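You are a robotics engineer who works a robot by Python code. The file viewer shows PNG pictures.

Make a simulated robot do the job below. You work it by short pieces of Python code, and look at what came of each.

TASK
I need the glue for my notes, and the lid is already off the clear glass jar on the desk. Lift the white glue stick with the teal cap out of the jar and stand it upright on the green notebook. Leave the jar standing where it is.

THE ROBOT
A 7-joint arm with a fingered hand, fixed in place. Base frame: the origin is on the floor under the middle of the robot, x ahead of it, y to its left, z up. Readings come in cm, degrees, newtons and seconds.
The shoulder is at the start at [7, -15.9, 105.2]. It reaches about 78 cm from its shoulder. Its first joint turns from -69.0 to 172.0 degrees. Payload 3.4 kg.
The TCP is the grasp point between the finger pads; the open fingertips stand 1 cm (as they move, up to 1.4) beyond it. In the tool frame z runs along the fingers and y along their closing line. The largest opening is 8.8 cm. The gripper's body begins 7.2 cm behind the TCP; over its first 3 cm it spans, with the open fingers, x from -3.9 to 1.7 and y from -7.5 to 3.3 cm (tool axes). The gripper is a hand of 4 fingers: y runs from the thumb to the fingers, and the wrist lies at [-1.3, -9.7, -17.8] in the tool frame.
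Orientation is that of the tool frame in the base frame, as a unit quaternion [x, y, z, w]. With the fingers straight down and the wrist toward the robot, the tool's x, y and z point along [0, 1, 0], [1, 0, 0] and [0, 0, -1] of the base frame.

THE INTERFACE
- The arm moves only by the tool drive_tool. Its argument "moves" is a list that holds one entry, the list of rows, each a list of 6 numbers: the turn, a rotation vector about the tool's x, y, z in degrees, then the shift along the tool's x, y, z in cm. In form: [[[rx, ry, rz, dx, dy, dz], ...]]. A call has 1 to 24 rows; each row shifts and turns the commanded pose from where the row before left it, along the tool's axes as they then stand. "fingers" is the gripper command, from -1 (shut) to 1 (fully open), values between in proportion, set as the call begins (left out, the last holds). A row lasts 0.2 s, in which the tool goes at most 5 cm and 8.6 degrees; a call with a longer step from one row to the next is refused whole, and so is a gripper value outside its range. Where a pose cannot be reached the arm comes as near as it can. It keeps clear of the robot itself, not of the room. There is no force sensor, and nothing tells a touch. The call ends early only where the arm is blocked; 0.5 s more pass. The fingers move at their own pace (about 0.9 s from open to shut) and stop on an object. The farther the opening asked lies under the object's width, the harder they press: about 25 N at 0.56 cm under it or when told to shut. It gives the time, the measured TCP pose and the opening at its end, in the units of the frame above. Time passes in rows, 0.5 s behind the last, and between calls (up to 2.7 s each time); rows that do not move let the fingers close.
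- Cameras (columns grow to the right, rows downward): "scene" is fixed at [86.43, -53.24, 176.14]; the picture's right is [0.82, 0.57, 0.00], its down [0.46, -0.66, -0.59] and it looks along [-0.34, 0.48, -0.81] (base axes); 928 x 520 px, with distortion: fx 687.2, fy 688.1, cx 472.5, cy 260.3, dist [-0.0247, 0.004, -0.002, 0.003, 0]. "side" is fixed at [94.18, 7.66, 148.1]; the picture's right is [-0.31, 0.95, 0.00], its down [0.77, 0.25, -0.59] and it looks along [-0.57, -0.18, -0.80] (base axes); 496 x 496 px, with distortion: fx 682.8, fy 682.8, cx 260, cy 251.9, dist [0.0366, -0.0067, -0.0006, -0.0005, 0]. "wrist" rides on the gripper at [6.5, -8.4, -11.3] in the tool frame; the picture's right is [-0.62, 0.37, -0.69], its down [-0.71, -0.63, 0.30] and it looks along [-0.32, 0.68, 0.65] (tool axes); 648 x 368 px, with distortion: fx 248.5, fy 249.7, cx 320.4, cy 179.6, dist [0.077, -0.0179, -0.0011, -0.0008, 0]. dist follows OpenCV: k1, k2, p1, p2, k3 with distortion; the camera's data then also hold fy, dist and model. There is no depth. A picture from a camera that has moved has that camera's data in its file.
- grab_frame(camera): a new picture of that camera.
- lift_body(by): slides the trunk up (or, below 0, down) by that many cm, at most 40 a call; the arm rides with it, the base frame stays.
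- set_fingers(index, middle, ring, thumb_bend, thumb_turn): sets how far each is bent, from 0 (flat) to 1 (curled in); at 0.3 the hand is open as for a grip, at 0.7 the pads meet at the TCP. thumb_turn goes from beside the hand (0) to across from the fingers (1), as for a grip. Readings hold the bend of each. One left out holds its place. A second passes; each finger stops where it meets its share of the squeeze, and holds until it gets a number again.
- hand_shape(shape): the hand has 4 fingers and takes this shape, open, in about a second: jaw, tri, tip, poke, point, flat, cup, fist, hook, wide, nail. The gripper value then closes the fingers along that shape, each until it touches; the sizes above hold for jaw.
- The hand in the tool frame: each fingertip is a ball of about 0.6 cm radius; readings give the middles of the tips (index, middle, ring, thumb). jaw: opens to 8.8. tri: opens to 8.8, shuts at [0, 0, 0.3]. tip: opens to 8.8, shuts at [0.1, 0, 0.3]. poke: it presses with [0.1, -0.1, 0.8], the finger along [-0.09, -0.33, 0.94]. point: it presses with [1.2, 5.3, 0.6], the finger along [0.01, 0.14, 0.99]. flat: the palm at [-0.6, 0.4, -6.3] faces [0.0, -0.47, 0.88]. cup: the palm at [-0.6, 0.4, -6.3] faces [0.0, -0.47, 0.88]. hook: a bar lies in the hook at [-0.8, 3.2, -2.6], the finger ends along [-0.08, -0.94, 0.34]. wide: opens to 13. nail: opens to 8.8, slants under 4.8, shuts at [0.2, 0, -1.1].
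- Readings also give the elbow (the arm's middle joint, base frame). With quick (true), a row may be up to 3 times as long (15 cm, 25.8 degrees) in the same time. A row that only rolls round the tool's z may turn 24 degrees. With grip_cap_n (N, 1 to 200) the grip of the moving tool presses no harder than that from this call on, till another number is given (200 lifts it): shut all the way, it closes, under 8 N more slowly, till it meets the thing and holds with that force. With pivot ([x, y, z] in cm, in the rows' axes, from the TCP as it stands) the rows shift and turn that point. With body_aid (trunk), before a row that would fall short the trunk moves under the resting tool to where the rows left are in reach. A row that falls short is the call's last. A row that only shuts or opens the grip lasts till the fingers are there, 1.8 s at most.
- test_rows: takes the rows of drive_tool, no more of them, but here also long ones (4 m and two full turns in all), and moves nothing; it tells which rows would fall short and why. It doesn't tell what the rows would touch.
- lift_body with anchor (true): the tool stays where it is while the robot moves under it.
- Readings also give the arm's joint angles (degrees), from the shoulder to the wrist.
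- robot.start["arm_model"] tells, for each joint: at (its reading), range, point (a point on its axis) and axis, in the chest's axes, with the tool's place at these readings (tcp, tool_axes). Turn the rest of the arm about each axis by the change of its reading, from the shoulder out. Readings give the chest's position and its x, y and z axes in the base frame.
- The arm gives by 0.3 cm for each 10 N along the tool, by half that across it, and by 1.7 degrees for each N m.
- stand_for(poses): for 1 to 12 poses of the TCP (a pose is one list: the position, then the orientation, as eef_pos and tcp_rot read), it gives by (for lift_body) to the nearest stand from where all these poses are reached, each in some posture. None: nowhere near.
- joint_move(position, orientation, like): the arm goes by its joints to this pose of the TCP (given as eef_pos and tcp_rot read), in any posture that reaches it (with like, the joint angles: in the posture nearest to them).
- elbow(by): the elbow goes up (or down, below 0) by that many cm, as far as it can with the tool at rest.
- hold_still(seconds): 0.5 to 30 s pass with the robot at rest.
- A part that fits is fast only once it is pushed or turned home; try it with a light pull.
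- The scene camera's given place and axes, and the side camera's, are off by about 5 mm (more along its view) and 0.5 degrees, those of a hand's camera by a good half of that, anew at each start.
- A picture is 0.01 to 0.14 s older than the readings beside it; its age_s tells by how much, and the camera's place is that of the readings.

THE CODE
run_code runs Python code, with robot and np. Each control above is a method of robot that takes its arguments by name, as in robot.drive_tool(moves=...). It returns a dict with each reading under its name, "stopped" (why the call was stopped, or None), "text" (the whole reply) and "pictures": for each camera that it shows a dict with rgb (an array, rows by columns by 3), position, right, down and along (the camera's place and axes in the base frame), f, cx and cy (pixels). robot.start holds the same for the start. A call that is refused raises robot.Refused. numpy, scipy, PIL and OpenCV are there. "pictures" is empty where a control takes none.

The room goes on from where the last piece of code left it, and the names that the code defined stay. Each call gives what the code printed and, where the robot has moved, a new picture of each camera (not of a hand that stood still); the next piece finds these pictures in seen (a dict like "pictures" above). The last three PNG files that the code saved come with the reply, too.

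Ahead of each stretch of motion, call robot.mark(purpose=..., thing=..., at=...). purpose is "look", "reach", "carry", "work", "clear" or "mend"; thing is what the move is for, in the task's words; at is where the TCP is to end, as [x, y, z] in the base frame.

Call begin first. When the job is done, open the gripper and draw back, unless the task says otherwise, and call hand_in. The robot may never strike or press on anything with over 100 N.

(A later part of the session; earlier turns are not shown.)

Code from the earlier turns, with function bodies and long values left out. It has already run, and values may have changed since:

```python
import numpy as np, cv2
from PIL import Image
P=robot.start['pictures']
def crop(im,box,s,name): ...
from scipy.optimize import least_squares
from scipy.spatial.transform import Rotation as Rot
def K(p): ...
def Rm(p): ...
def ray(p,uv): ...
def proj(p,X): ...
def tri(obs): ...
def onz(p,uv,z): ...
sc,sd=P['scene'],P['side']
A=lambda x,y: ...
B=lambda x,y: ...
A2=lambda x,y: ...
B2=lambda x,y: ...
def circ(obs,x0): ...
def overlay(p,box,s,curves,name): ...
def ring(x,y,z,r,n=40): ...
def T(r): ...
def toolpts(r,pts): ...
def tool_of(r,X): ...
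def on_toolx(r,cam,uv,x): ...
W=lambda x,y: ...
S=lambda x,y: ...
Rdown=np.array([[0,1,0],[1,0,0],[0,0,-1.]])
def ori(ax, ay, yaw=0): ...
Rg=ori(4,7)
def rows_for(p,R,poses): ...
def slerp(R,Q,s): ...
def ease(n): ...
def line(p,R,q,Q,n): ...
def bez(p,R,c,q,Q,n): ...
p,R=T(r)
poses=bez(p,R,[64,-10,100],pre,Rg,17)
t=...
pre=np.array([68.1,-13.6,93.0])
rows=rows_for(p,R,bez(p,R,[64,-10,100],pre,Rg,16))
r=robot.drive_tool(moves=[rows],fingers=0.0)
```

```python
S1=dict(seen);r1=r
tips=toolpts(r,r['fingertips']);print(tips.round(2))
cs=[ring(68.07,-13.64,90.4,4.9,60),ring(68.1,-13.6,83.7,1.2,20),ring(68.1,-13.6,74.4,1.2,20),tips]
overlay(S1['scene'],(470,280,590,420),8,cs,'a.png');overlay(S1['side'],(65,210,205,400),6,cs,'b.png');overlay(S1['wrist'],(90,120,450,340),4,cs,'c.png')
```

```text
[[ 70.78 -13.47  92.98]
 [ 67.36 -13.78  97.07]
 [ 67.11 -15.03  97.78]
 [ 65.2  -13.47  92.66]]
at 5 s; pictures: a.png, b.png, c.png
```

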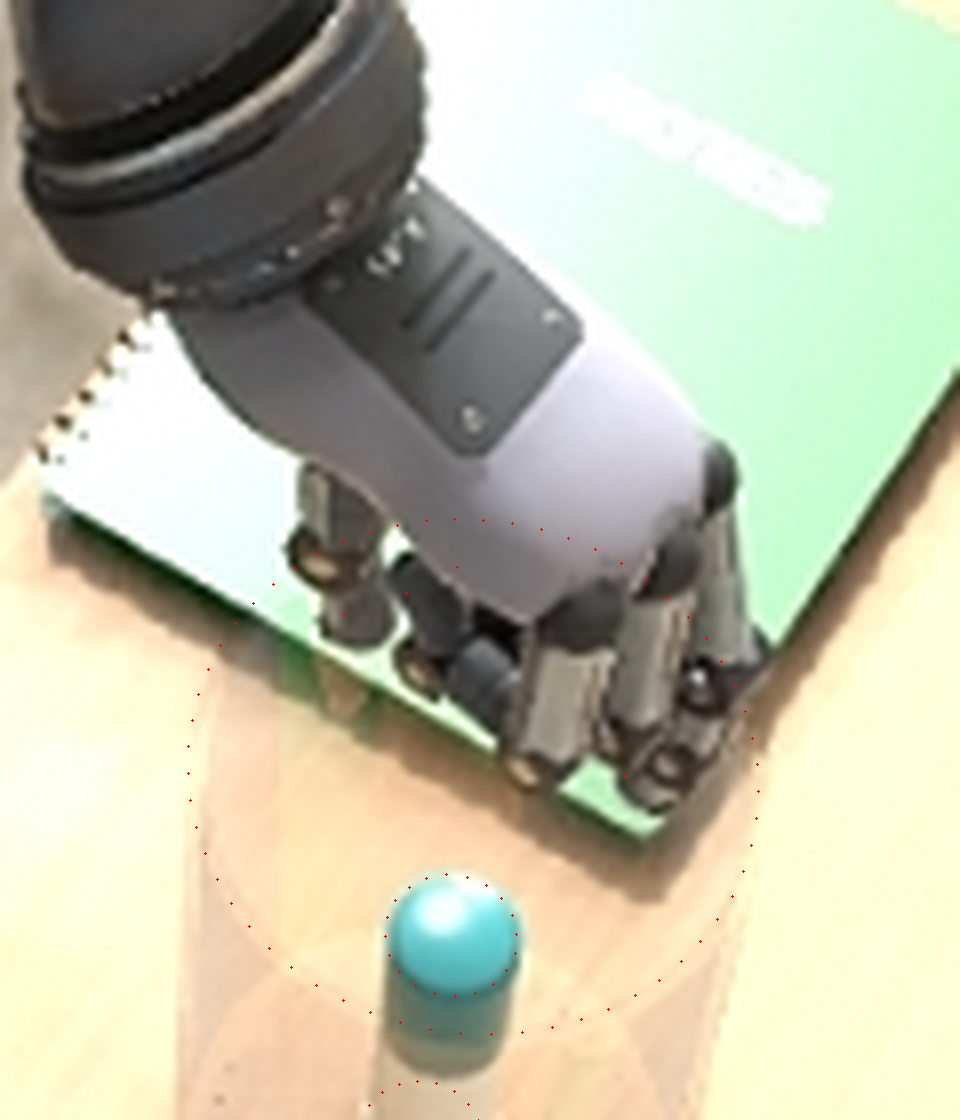

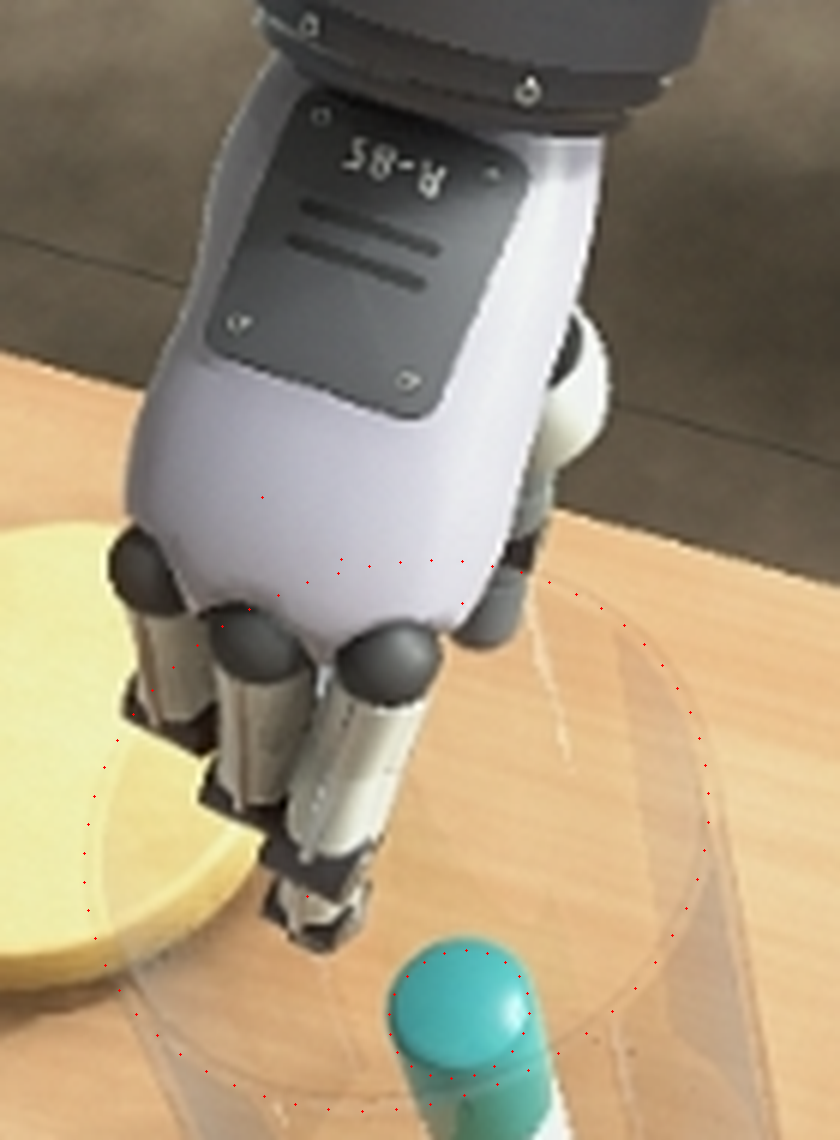

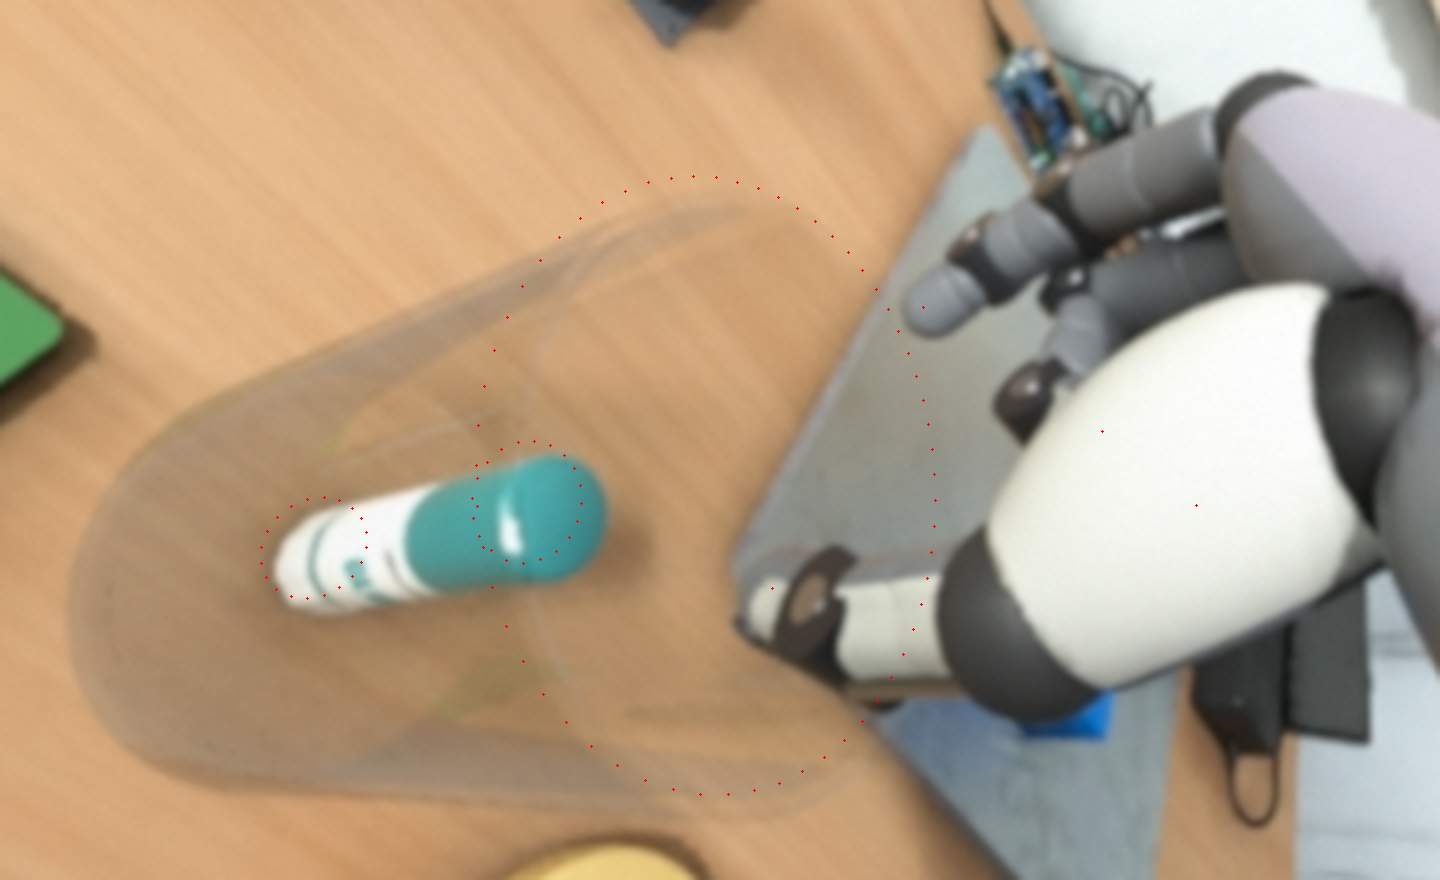

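```python
def cropc(im,box,s,name,gain=1.0):
    a=im[box[1]:box[3],box[0]:box[2]].astype(float)
    if gain!=1: a=np.clip((a-a.mean((0,1)))*gain+140,0,255)
    I=cv2.resize(a.astype(np.uint8),None,fx=s,fy=s,interpolation=cv2.INTER_CUBIC);Image.fromarray(I).save(name)
def avg(cam,n=6):
    fs=[robot.grab_frame(camera=cam)['pictures'][cam] for _ in range(n)]
    o=dict(fs[-1]);o['rgb']=np.mean([f['rgb'] for f in fs],0).round().astype(np.uint8);return o
w1=avg('wrist',4)
cropc(w1['rgb'],(90,150,340,340),5,'a.png',2.5)
cropc(P['wrist']['rgb'],(240,110,440,320),5,'b.png')
cropc(P['side']['rgb'],(70,290,210,470),6,'c.png',2.5)
```

```text
at 5 s; pictures: a.png, b.png, c.png
```

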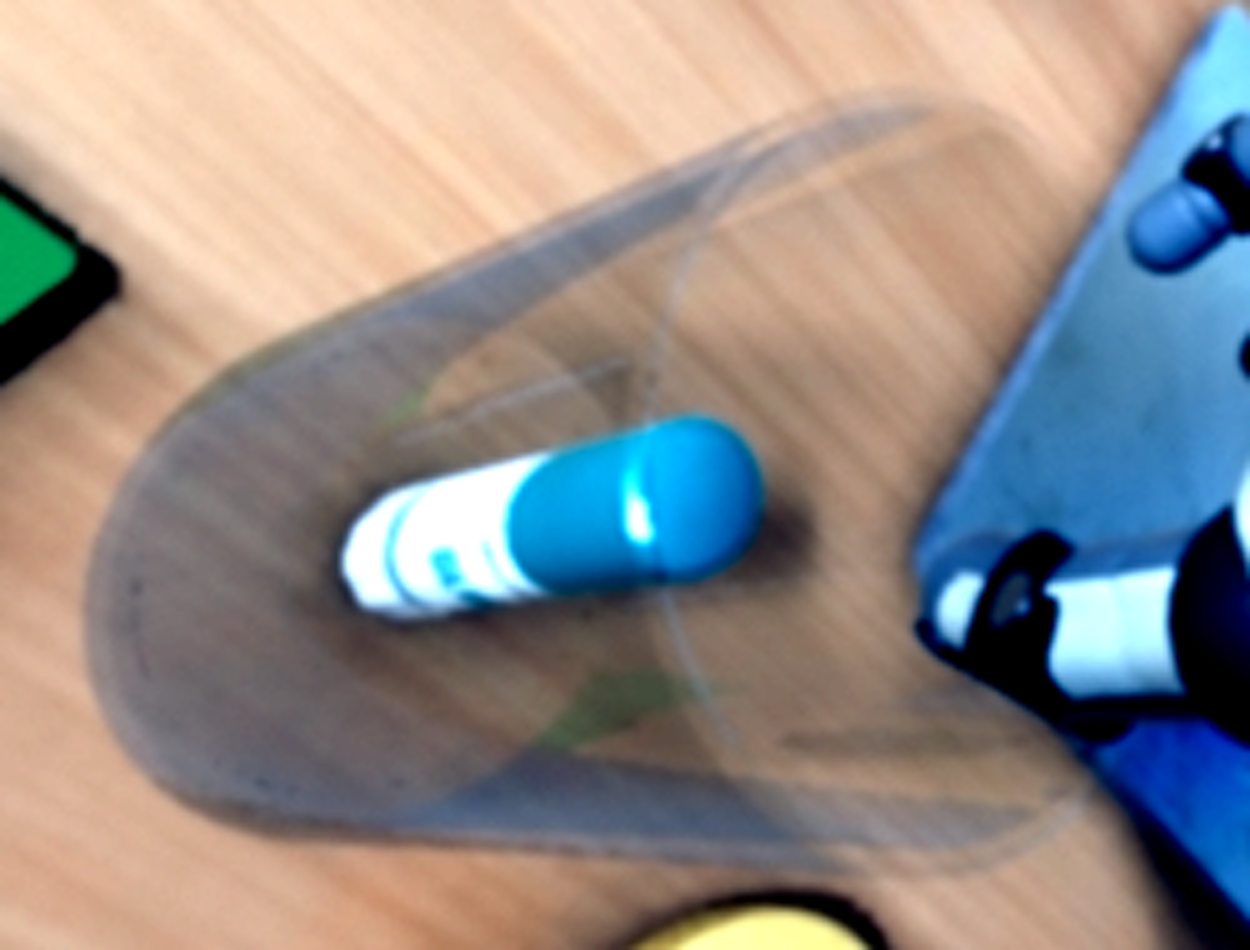

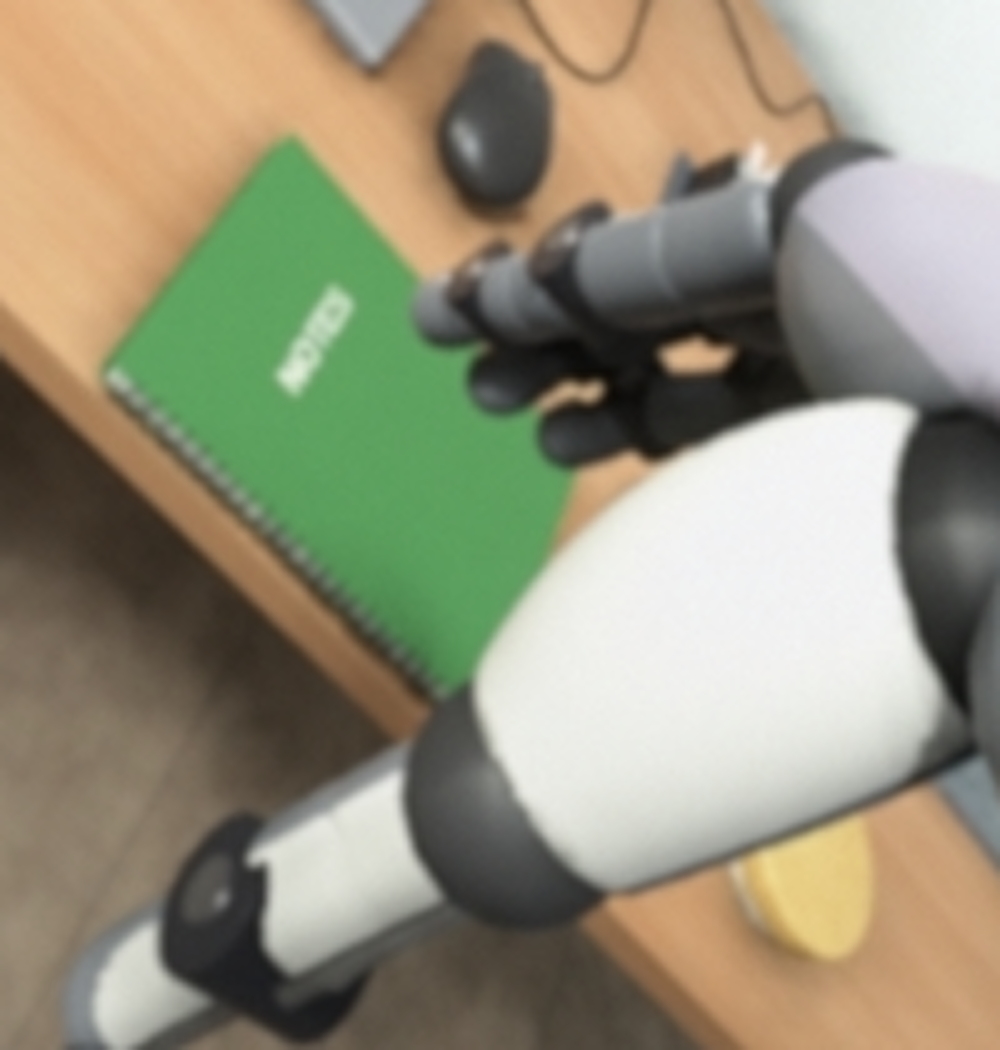

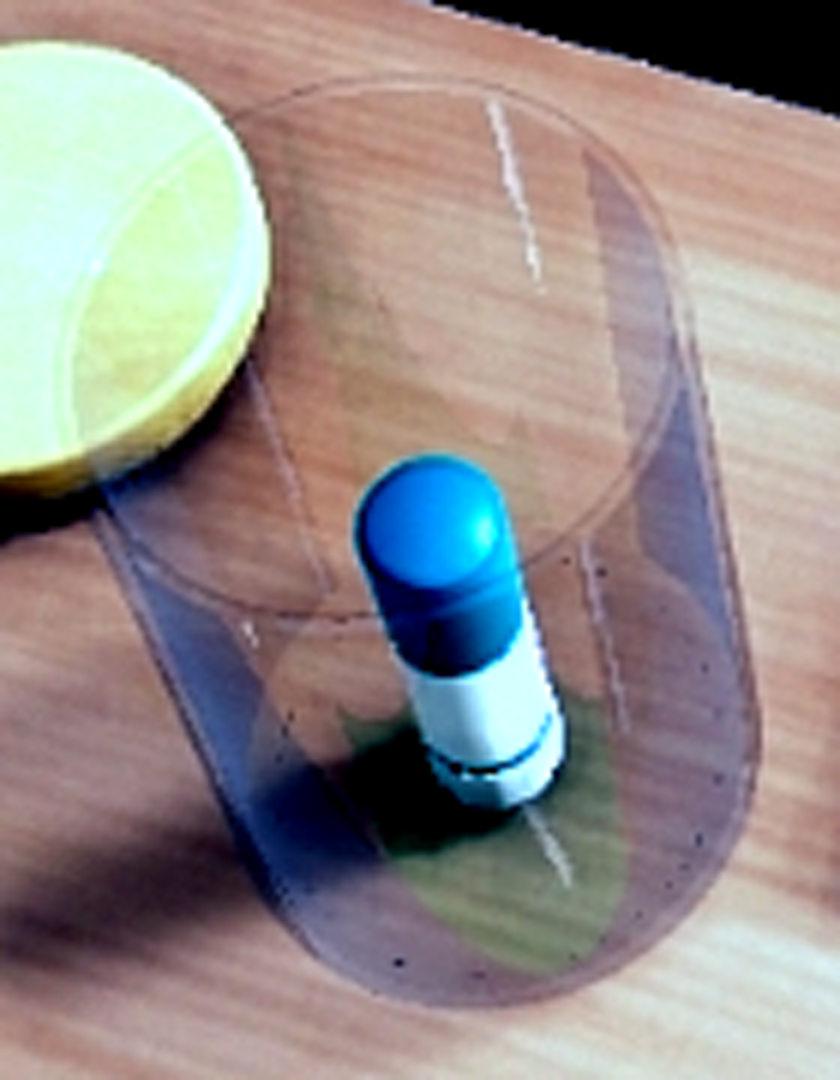

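```python
def adj(p,d):
    o=dict(p);M=Rm(p);o['position']=np.array(p['position'])+M.T@d[:3]
    M2=Rot.from_rotvec(d[3:],degrees=True).as_matrix()@M;o['right'],o['down'],o['along']=M2;return o
mk=lambda x0,y0,s:(lambda x,y:(x0+x/s-.5,y0+y/s-.5))
W1=mk(90,150,5);W0=mk(240,110,5);D0=mk(70,290,6);C1=mk(470,280,8);D1=mk(65,210,6)
r0=robot.start
cams0=dict(sc=sc,sd=sd,w0=P['wrist'],w1=S1['wrist'])
known=[('w0',W0(447,313),toolpts(r0,r0['fingertips'][0]),.8),('w0',W0(503,378),toolpts(r0,r0['fingertips'][1]),.8),('w0',W0(570,435),toolpts(r0,r0['fingertips'][2]),.8),('w0',W0(115,1005),toolpts(r0,r0['fingertips'][3]),2),
 ('w1',W1(1168,232),toolpts(r1,r1['fingertips'][0]),.7),('w1',W1(965,605),toolpts(r1,r1['fingertips'][3]),2),
 ('sc',C1(358,612),toolpts(r1,r1['fingertips'][3]),.6),('sc',C1(650,778),toolpts(r1,r1['fingertips'][0]),1),('sd',D1(487,610),toolpts(r1,r1['fingertips'][3]),.6),('sd',D1(328,900),toolpts(r1,r1['fingertips'][0]),1.5),
 ('sc',S(365,768),toolpts(r0,r0['fingertips'][3]),.7),('sc',S(660,988),toolpts(r0,r0['fingertips'][2]),.7)]
free={'n1':([53.6,-6.2,75],[('sc',A2(88,603)),('sd',B2(221,95)),('w0',W0(440,705))]),
 'n2':([68.4,-5.8,75],[('sc',A2(546,870)),('sd',B2(66,541)),('w1',W1(84,260))]),
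 'n3':([67.8,15.2,75],[('sc',A2(897,330)),('sd',B2(818,766)),('w0',W0(293,130))]),
 'n4':([53,15,75],[('sd',B2(903,268)),('w0',W0(102,370))]),
 'N':([61,9,75],[('sc',A2(591,355)),('sd',B2(654,455)),('w0',W0(315,340))]),
 's1':([68,-15,103],[('sc',C1(472,418)),('sd',D1(238,322))]),
 's2':([68,-12,103],[('sc',C1(551,318)),('sd',D1(408,381))]),
 's3':([65,-15,106],[('sc',C1(330,285)),('sd',D1(321,116))]),
 's4':([65,-12,106],[('sc',C1(412,185)),('sd',D1(492,175))])}
jside=[('w1',W1(*u)) for u in [(300,335),(500,250),(700,160),(800,115),(300,838),(500,850),(700,865),(850,878)]]+[('sd',D0(*u)) for u in [(712,420),(755,680),(96,520),(198,770),(258,890)]]+[('sc',A(*u)) for u in [(232,500),(220,720),(718,520),(685,700)]]
jbot=[('w1',W1(*u)) for u in [(84,620),(100,520),(150,440),(100,715),(160,790)]]+[('sd',D0(*u)) for u in [(480,1008),(620,965),(740,840),(350,985)]]+[('sc',A(*u)) for u in [(250,850),(330,915),(440,940),(560,910),(640,835)]]
jrim=[('w1',W1(*u)) for u in [(900,88),(970,100),(1030,140),(1000,870),(1080,815)]]+[('sd',D0(*u)) for u in [(430,72),(560,108),(650,185),(690,290),(230,120),(110,225),(58,350)]]+[('sc',A(*u)) for u in [(480,175),(600,202),(700,285),(380,197),(310,248)]]
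jrim_in=[('sd',D0(*u)) for u in [(430,90),(75,370),(330,610),(660,410)]]
sside=[('w1',W1(*u)) for u in [(560,448),(660,420),(560,597),(660,586)]]+[('sd',D0(*u)) for u in [(358,550),(390,645),(512,520),(524,600)]]+[('sc',A(*u)) for u in [(408,550),(403,620),(526,550),(517,620)]]
stop=[('w1',W1(765,500)),('w1',W1(745,440)),('w1',W1(745,558)),('sd',D0(430,453)),('sd',D0(380,475)),('sd',D0(485,468)),('sc',A(470,481))]
sbot=[('w1',W1(340,565)),('sd',D0(505,810)),('sc',A(440,772))]
names=list(free)
def unpack(v):
    c={k:adj(cams0[k],v[{'sc':0,'sd':6,'w0':12,'w1':12}[k]:][:6]) for k in cams0};return c,v[18:24],v[24:29],v[29:].reshape(-1,3)
def axd(c,uv,xy):
    o,d=ray(c,uv);n=np.array([-d[1],d[0]]);n/=np.linalg.norm(n);return abs((xy-o[:2])@n)
def f(v):
    c,J,G,F=unpack(v);e=[]
    e+=list(v[0:3]/[.4,.4,.7])+list(v[3:6]/.4)+list(v[6:9]/[.4,.4,.7])+list(v[9:12]/.4)+list(v[12:15]/.25)+list(v[15:18]/.25)
    for k,uv,X,s in known:e+=list((proj(c[k],X)[0]-uv)/s)
    for n,X in zip(names,F):
        for k,uv in free[n][1]:e+=list((proj(c[k],X)[0]-uv)/.8)
    e+=[(F[i][2]-F[4][2])/.05 for i in range(4)]
    e+=[(axd(c[k],uv,J[:2])-J[4])/.08 for k,uv in jside]
    rr=lambda k,uv,z,xy:np.linalg.norm(onz(c[k],uv,z)[:2]-xy)
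    e+=[(rr(k,uv,J[3],J[:2])-J[4]+.1)/.15 for k,uv in jbot]
    e+=[(rr(k,uv,J[2],J[:2])-J[4])/.1 for k,uv in jrim]
    e+=[(rr(k,uv,J[2],J[:2])-J[5])/.1 for k,uv in jrim_in]
    e+=[(axd(c[k],uv,G[:2])-G[4])/.06 for k,uv in sside]
    e+=[(rr(k,uv,G[2],G[:2])-G[4])/.1 for k,uv in stop]
    e+=[(rr(k,uv,G[3],G[:2])-G[4])/.1 for k,uv in sbot]
    return np.array(e)
v0=np.r_[np.zeros(18),68.1,-13.8,90.4,73.8,4.9,4.65,68.1,-13.8,83.8,74.3,1.2,np.ravel([free[n][0] for n in names])]
res=least_squares(f,v0,loss='soft_l1');c,J,G,F=unpack(res.x);cal=res.x[:18].reshape(3,6)
sdv=np.sqrt(np.diag(np.linalg.inv(res.jac.T@res.jac)))
np.set_printoptions(suppress=True,linewidth=150)
print(cal.round(2));print('jar',J.round(2),sdv[18:24].round(2));print('stick',G.round(2),sdv[24:29].round(2));print(F.round(2),sdv[29:32].round(2));print(res.fun.round(1))
```

```text
[[-0.13  0.09 -0.28 -0.05  0.1  -0.28]
 [-0.59 -0.1   0.04 -0.05 -0.14  0.11]
 [-0.06 -0.12  0.06  0.39 -0.06 -0.27]]
jar [ 67.98 -14.03  90.51  73.91   4.97   4.67] [0.05 0.05 0.09 0.25 0.03 0.06]
stick [ 68.   -14.01  84.22  74.57   1.26] [0.06 0.06 0.12 0.21 0.02]
[[ 53.44  -6.44  75.02]
 [ 68.3   -6.18  75.04]
 [ 67.86  14.73  75.02]
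 [ 52.69  14.48  75.01]
 [ 60.76   8.75  75.02]
 [ 67.41 -14.69 103.  ]
 [ 67.38 -12.28 102.63]
 [ 64.65 -14.55 104.19]
 [ 64.6  -12.1  103.81]] [0.14 0.13 0.16]
[-0.3  0.2 -0.4 -0.1  0.2 -0.7 -1.5 -0.3  0.1 -0.1 -0.3  0.3 -0.2 -0.5  0.2  1.6 -0.2 -1.1  1.   0.7 -0.2  2.   1.3  0.   2.1 -0.6 -3.1  0.6  0.6
 -1.5  1.3 -0.3 -0.5 -1.   0.5  0.8  0.8  0.7  0.3 -0.2 -0.6  0.1 -0.1  0.1  0.9  0.9 11.4  6.4  0.3  0.4  0.   0.6 -0.3  0.5  1.3 -0.2 -0.2 -0.3
 -0.2  0.2  0.3 -0.3  0.8 -0.2 -0.2 -0.1 -0.1  0.1 -0.1 -0.1  0.2  0.3  0.1 -0.2  0.2  0.3  0.1 -0.2 -0.  -0.  -0.   0.   0.1  0.1  0.1 -0.1 -0.
  0.3 -0.1 -0.3 -1.1 -1.3 -0.7 -0.5 -0.4 -0.4 -0.1  0.1  0.6  0.1 -0.4  1.5  0.3 -0.5  0.2 -0.9  1.4 -0.4  0.1  0.   0.   0.2 -0.4 -0.7  0.3  0.6
  1.9  0.8 -0.4 -0.5  0.4  0.3  0.7 -0.6  0.6  0.7  0.2  0.2  0.6  0.6 -0.5 -0.5 -0.2  0.4  0.7  0.6 -0.6 -2.  -0.4 -0.2 -0.2  1.2  0.2  0.8  0.2
  0.9  0.2  0.2  1.4 -1.2 -0.4 -1.4 -1.1 -0.3  0.3 -0.3  1.2 -0.3 -0.4  0.2 -0.1  0.3  0.2 -0.5]
at 5 s; pictures: none, as the robot has not moved
```

```python
Wc=mk(90,120,4)
for n,obs in dict(rmcp=[('sc',C1(580,622)),('sd',D1(155,570))],mmcp=[('sc',C1(660,562)),('sd',D1(258,642))],imcp=[('sc',C1(700,478)),('sd',D1(389,660)),('w1',Wc(1280,135))],
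   ipip=[('sc',C1(725,670)),('sd',D1(318,858)),('w1',Wc(1070,215))],rpip=[('sc',C1(545,750)),('sd',D1(175,715))],mpip=[('sc',C1(635,725)),('sd',D1(248,797))],
   tcmc=[('sd',D1(540,365)),('w1',Wc(1370,390))],tmcp=[('sd',D1(512,480)),('w1',Wc(1035,625))],tip=[('sc',C1(335,545)),('w1',Wc(835,625))]).items():
    X,e=tri([(c[k],uv) for k,uv in obs]);print(n,X,tool_of(r1,X).round(2),e)
# hand outline above the rim plane, drawn as the jar's inner wall would stand round the hand at the grasp depth
def wallview(Rn,tcp,name_sfx=''):
    out=[]
    for z in (90.5,88.5,86.5):
        X=ring(J[0],J[1],z,J[5],72);out.append(toolpts(r1,(X-tcp)@Rn))
    return out
cs=wallview(Rg,np.array([68.0,-14.08,83.2]))[:1]
overlay(c['sd']|{'rgb':S1['side']['rgb']},(65,210,205,400),6,cs,'b.png');overlay(c['sc']|{'rgb':S1['scene']['rgb']},(470,280,590,420),8,cs,'a.png');overlay(c['w1'],(230,60,648,368),3,cs,'c.png')
```

```text
rmcp [ 69.94 -15.31 100.18] [-2.61  2.43 -6.72] [0.03, 0.03]
mmcp [ 70.4  -13.58  99.93] [-0.86  2.88 -6.64] [0.0, 0.0]
imcp [ 70.06 -11.88  99.82] [ 0.84  2.54 -6.76] [0.06, 0.06, 0.09]
ipip [ 71.45 -12.84  96.09] [ 0.33  3.67 -2.86] [0.15, 0.05, 0.14]
rpip [ 69.98 -15.73  96.3 ] [-2.57  2.21 -2.82] [0.1, 0.1]
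mpip [ 70.79 -14.3   95.93] [-1.1   3.   -2.57] [0.03, 0.03]
tcmc [ 65.35 -11.58 100.83] [ 0.99 -2.09 -8.12] [0.2, 0.2]
tmcp [ 64.69 -13.05  96.71] [ 0.02 -3.03 -3.9 ] [0.51, 0.51]
tip [ 64.52 -13.38  94.14] [-0.01 -3.38 -1.33] [0.04, 0.04]
at 5 s; pictures: b.png, a.png, c.png
```

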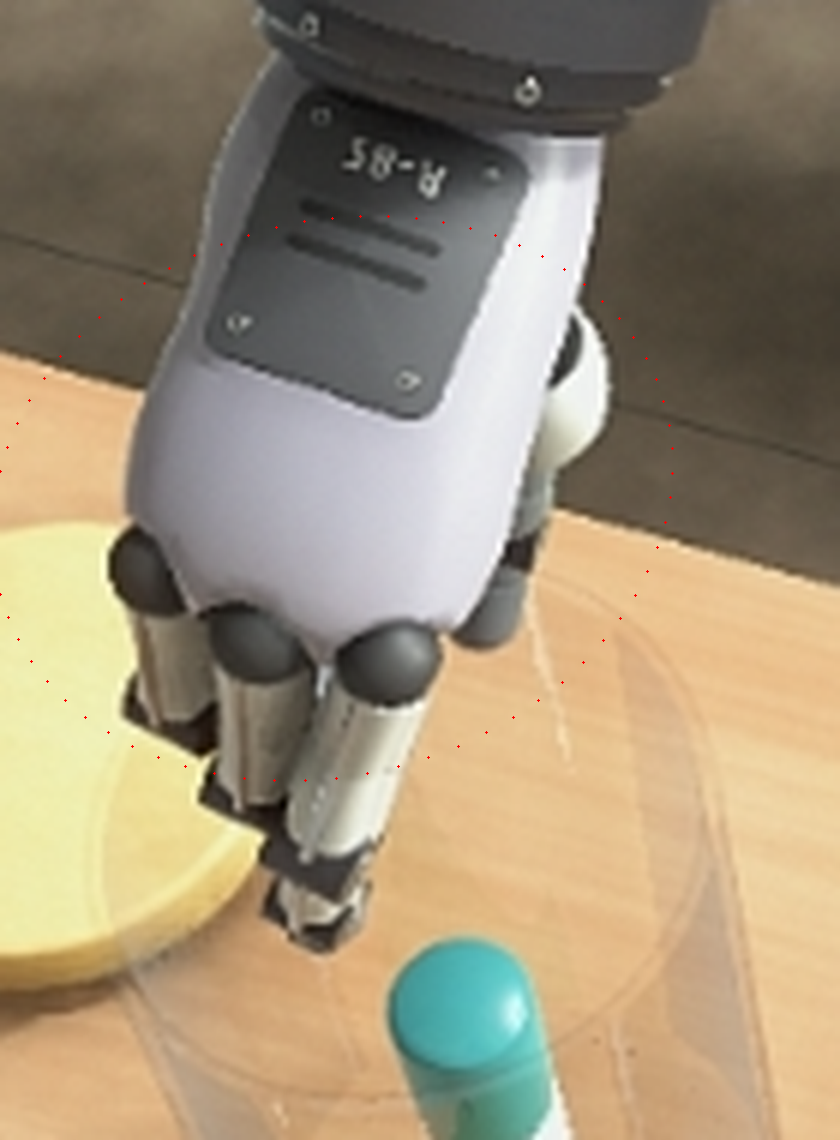

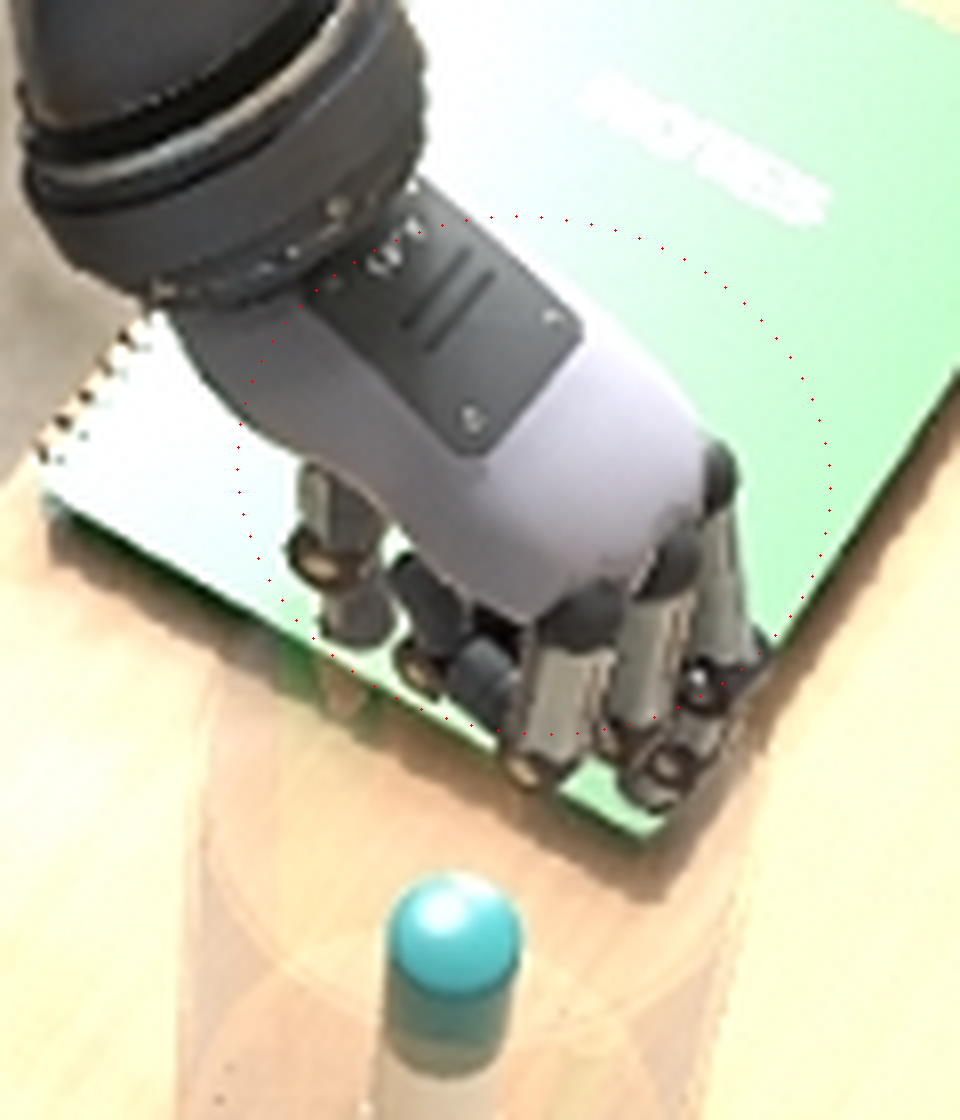

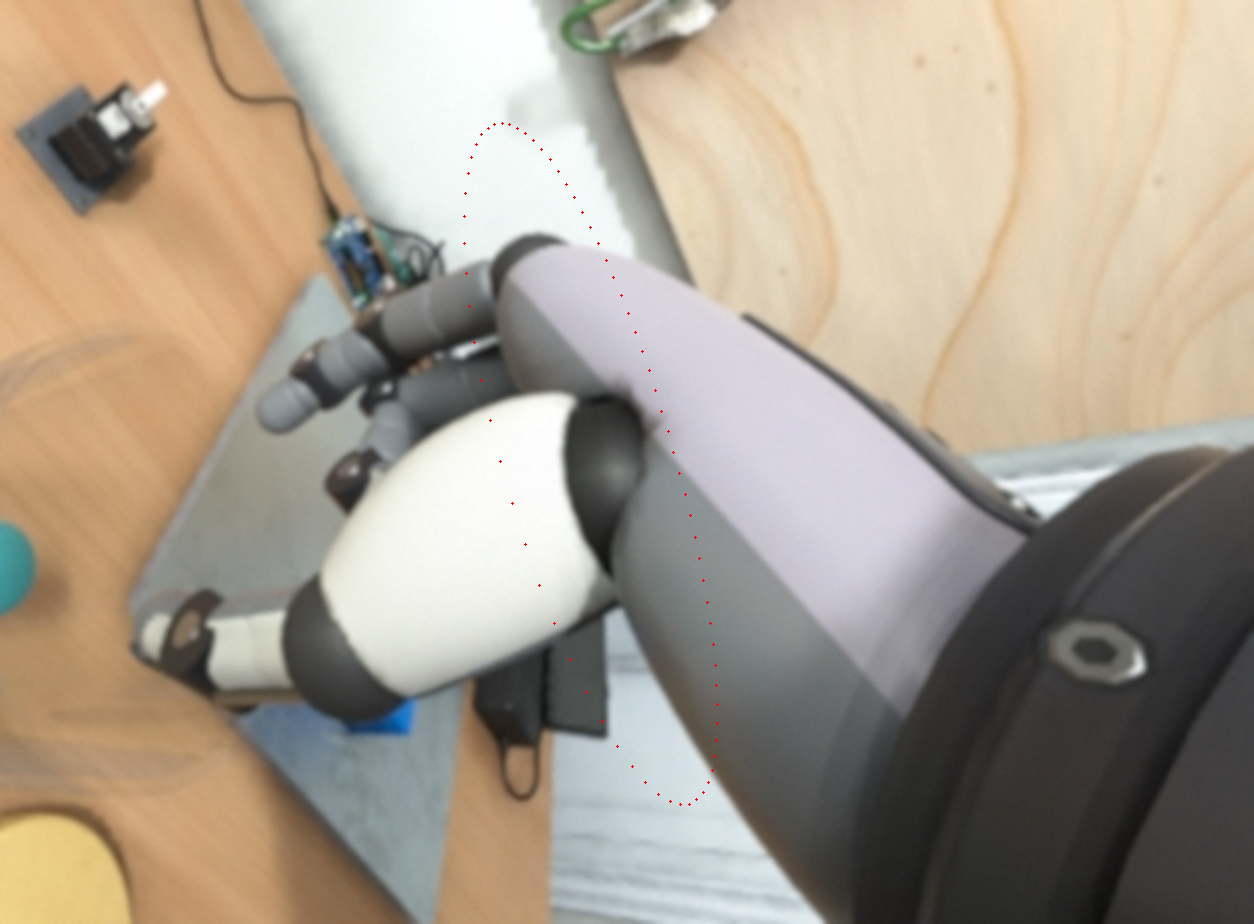

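```python
W3=mk(230,60,3)
palm=[]
for u in [(190,370),(260,440),(330,470),(400,530),(460,600)]:
    print('scene',[on_toolx(r1,c['sc'],C1(*u),x) for x in (-3.3,-3.7)]);palm.append(on_toolx(r1,c['sc'],C1(*u),-3.3))
for u in [(620,590),(660,680),(710,760),(800,880)]:
    print('wrist',[on_toolx(r1,c['w1'],W3(*u),x) for x in (.5,-1,-2.5)])
balls=dict(rmcp=([-2.61,2.43,-6.72],1.0),imcp=([.84,2.54,-6.76],.9),ipip=([.33,3.55,-2.86],.85),rpip=([-2.57,2.21,-2.82],1.0),mpip=([-1.1,3,-2.57],.95),tcmc=([.8,-2.0,-7.8],1.3),tmet=([.5,-2.4,-6.1],1.35),tmcp=([.1,-2.9,-3.9],.95),tip=([0,-3.2,-1.33],.9))
for axx,ayy in [(4,7),(4,5),(3,5),(3,4),(2,4),(4,3)]:
    Q=ori(axx,ayy);print(axx,ayy,{k:round(float(4.67-np.linalg.norm((Q@np.array(x))[:2]-Q[:2]@[.08,0,.25])-rr),2) for k,(x,rr) in balls.items()})
```

```text
scene [array([-3.3 , -4.45, -8.65]), array([-3.7 , -4.2 , -9.24])]
scene [array([-3.3 , -3.09, -7.87]), array([-3.7 , -2.86, -8.47])]
scene [array([-3.3 , -1.8 , -8.08]), array([-3.7 , -1.58, -8.67])]
scene [array([-3.3 , -0.47, -7.55]), array([-3.7 , -0.26, -8.15])]
scene [array([-3.3 ,  0.7 , -6.64]), array([-3.7 ,  0.9 , -7.25])]
wrist [array([ 0.5 , -3.41, -8.23]), array([-1.  , -2.22, -7.45]), array([-2.5 , -1.04, -6.67])]
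wrist [array([ 0.5 , -4.34, -8.6 ]), array([-1.  , -3.39, -7.91]), array([-2.5 , -2.43, -7.22])]
wrist [array([ 0.5 , -4.99, -8.96]), array([-1.  , -4.19, -8.36]), array([-2.5 , -3.39, -7.75])]
wrist [array([ 0.5 , -5.71, -9.45]), array([-1.  , -5.09, -8.97]), array([-2.5 , -4.47, -8.49])]
4 7 {'rmcp': 1.03, 'imcp': 1.16, 'ipip': 0.43, 'rpip': 0.68, 'mpip': 0.81, 'tcmc': 0.31, 'tmet': 0.25, 'tmcp': 0.5, 'tip': 0.47}
4 5 {'rmcp': 0.84, 'imcp': 1.3, 'ipip': 0.45, 'rpip': 0.58, 'mpip': 0.78, 'tcmc': 0.45, 'tmet': 0.33, 'tmcp': 0.52, 'tip': 0.47}
3 5 {'rmcp': 0.75, 'imcp': 1.2, 'ipip': 0.4, 'rpip': 0.54, 'mpip': 0.73, 'tcmc': 0.57, 'tmet': 0.43, 'tmcp': 0.58, 'tip': 0.49}
3 4 {'rmcp': 0.66, 'imcp': 1.26, 'ipip': 0.4, 'rpip': 0.5, 'mpip': 0.71, 'tcmc': 0.64, 'tmet': 0.46, 'tmcp': 0.59, 'tip': 0.49}
2 4 {'rmcp': 0.58, 'imcp': 1.16, 'ipip': 0.35, 'rpip': 0.46, 'mpip': 0.66, 'tcmc': 0.76, 'tmet': 0.56, 'tmcp': 0.66, 'tip': 0.52}
4 3 {'rmcp': 0.65, 'imcp': 1.43, 'ipip': 0.47, 'rpip': 0.49, 'mpip': 0.74, 'tcmc': 0.57, 'tmet': 0.39, 'tmcp': 0.53, 'tip': 0.47}
at 5 s; pictures: none, as the robot has not moved
```

```python
Rg=ori(3,5)
p,R=T(r)
off=Rg@np.array([.08,0,.22])
tgt=np.array([68.0-off[0],-14.01-off[1],86.0]);print(tgt)
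robot.mark(purpose="reach",thing="white glue stick with the teal cap",at=[tgt[0],tgt[1],83.3])
n=9;zs=p[2]+(tgt[2]-p[2])*ease(n)
poses=[]
for i,z in enumerate(zs):
    s=min(1,(i+1)/3);poses.append((np.r_[p[:2]+(tgt[:2]-p[:2])*s,z],slerp(R,Rg,s)))
r=robot.drive_tool(moves=[rows_for(p,R,poses)],fingers=-0.11);print(r['text'])
print(toolpts(r,r['fingertips']).round(2))
```

```text
[ 67.98816499 -14.07052131  86.        ]
clock: 7.5
eef_pos: [68.19, -13.96, 85.86]
tcp_rot: [0.709, 0.703, -0.012, 0.052]
grip_width: 3.95
shape: tip
bend: [0.52, 0.93, 0.95, 0.52, 1.0]
fingertips: [[-0.05, 2.67, 0.33], [-0.74, -0.35, -3.99], [-2.06, -0.55, -4.57], [-0.06, -2.53, 0.26]]
joint angles: [109.8, 25.4, 49.5, 68.9, 82.6, 41.5, -127.4]
elbow: [32.6, -25.82, 112.38]
joints allow a turn about the tool's z of: [70.0, -20.0]
trunk travel left (down, up): [-67.5, 16.5]
chest position: [0.09, -0.12, 105.16]
chest axes: [[1.0, 0.0, -0.0012], [0.0, 1.0, 0.001], [0.0012, -0.001, 1.0]]
[[ 70.87 -14.06  85.69]
 [ 67.61 -14.33  89.87]
 [ 67.36 -15.59  90.56]
 [ 65.68 -14.03  85.46]]
at 8 s; pictures: scene, wrist, side
```

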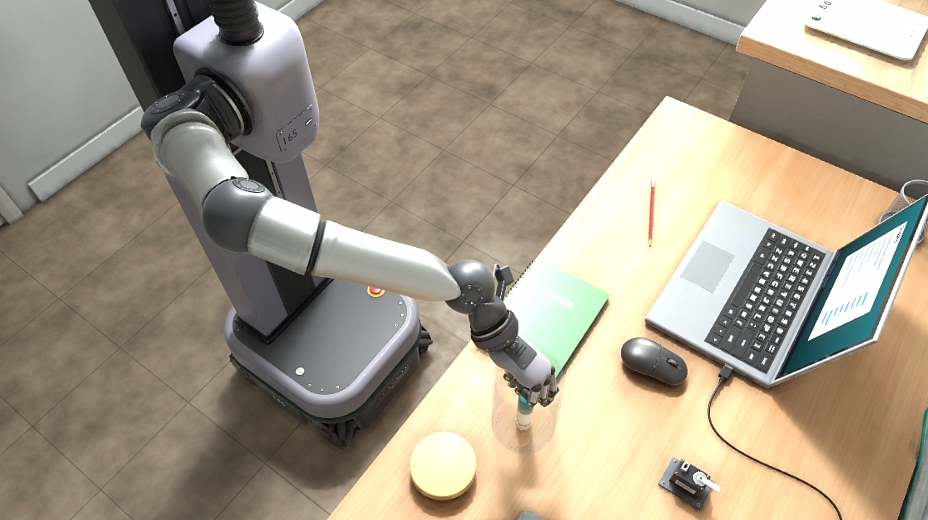

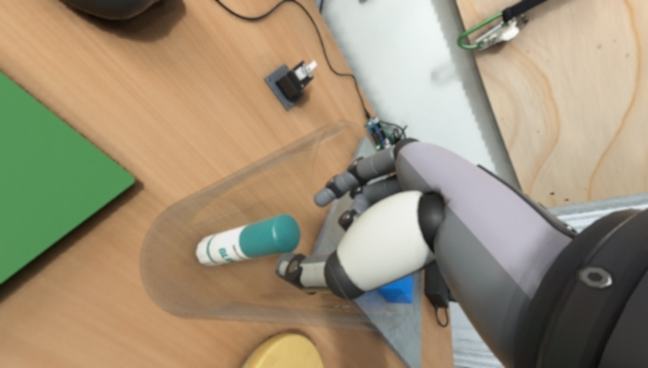

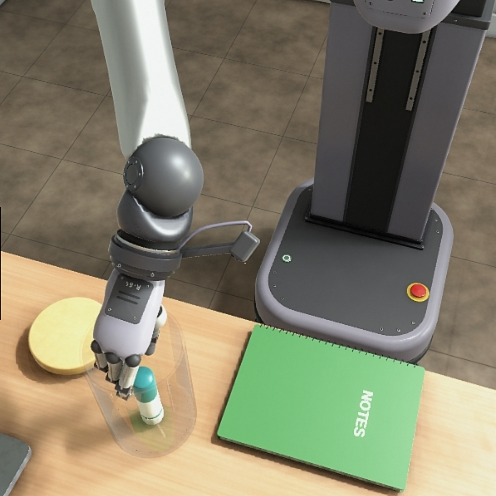

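```python
S2=dict(seen);r2=r
def calib(Sx): return dict(sc=adj(Sx['scene'],cal[0]),sd=adj(Sx['side'],cal[1]),w=adj(Sx['wrist'],cal[2]))
c2=calib(S2)
tips=toolpts(r,r['fingertips'])
cs=[ring(J[0],J[1],J[2],J[4],60),ring(G[0],G[1],G[2],G[4],24),ring(G[0],G[1],G[3],G[4],24),tips]
overlay(c2['sc'],(480,330,580,460),8,cs,'a.png');overlay(c2['sd'],(70,290,210,470),6,cs,'b.png');overlay(c2['w'],(130,110,430,340),5,cs,'c.png')
```

```text
at 8 s; pictures: a.png, b.png, c.png
```

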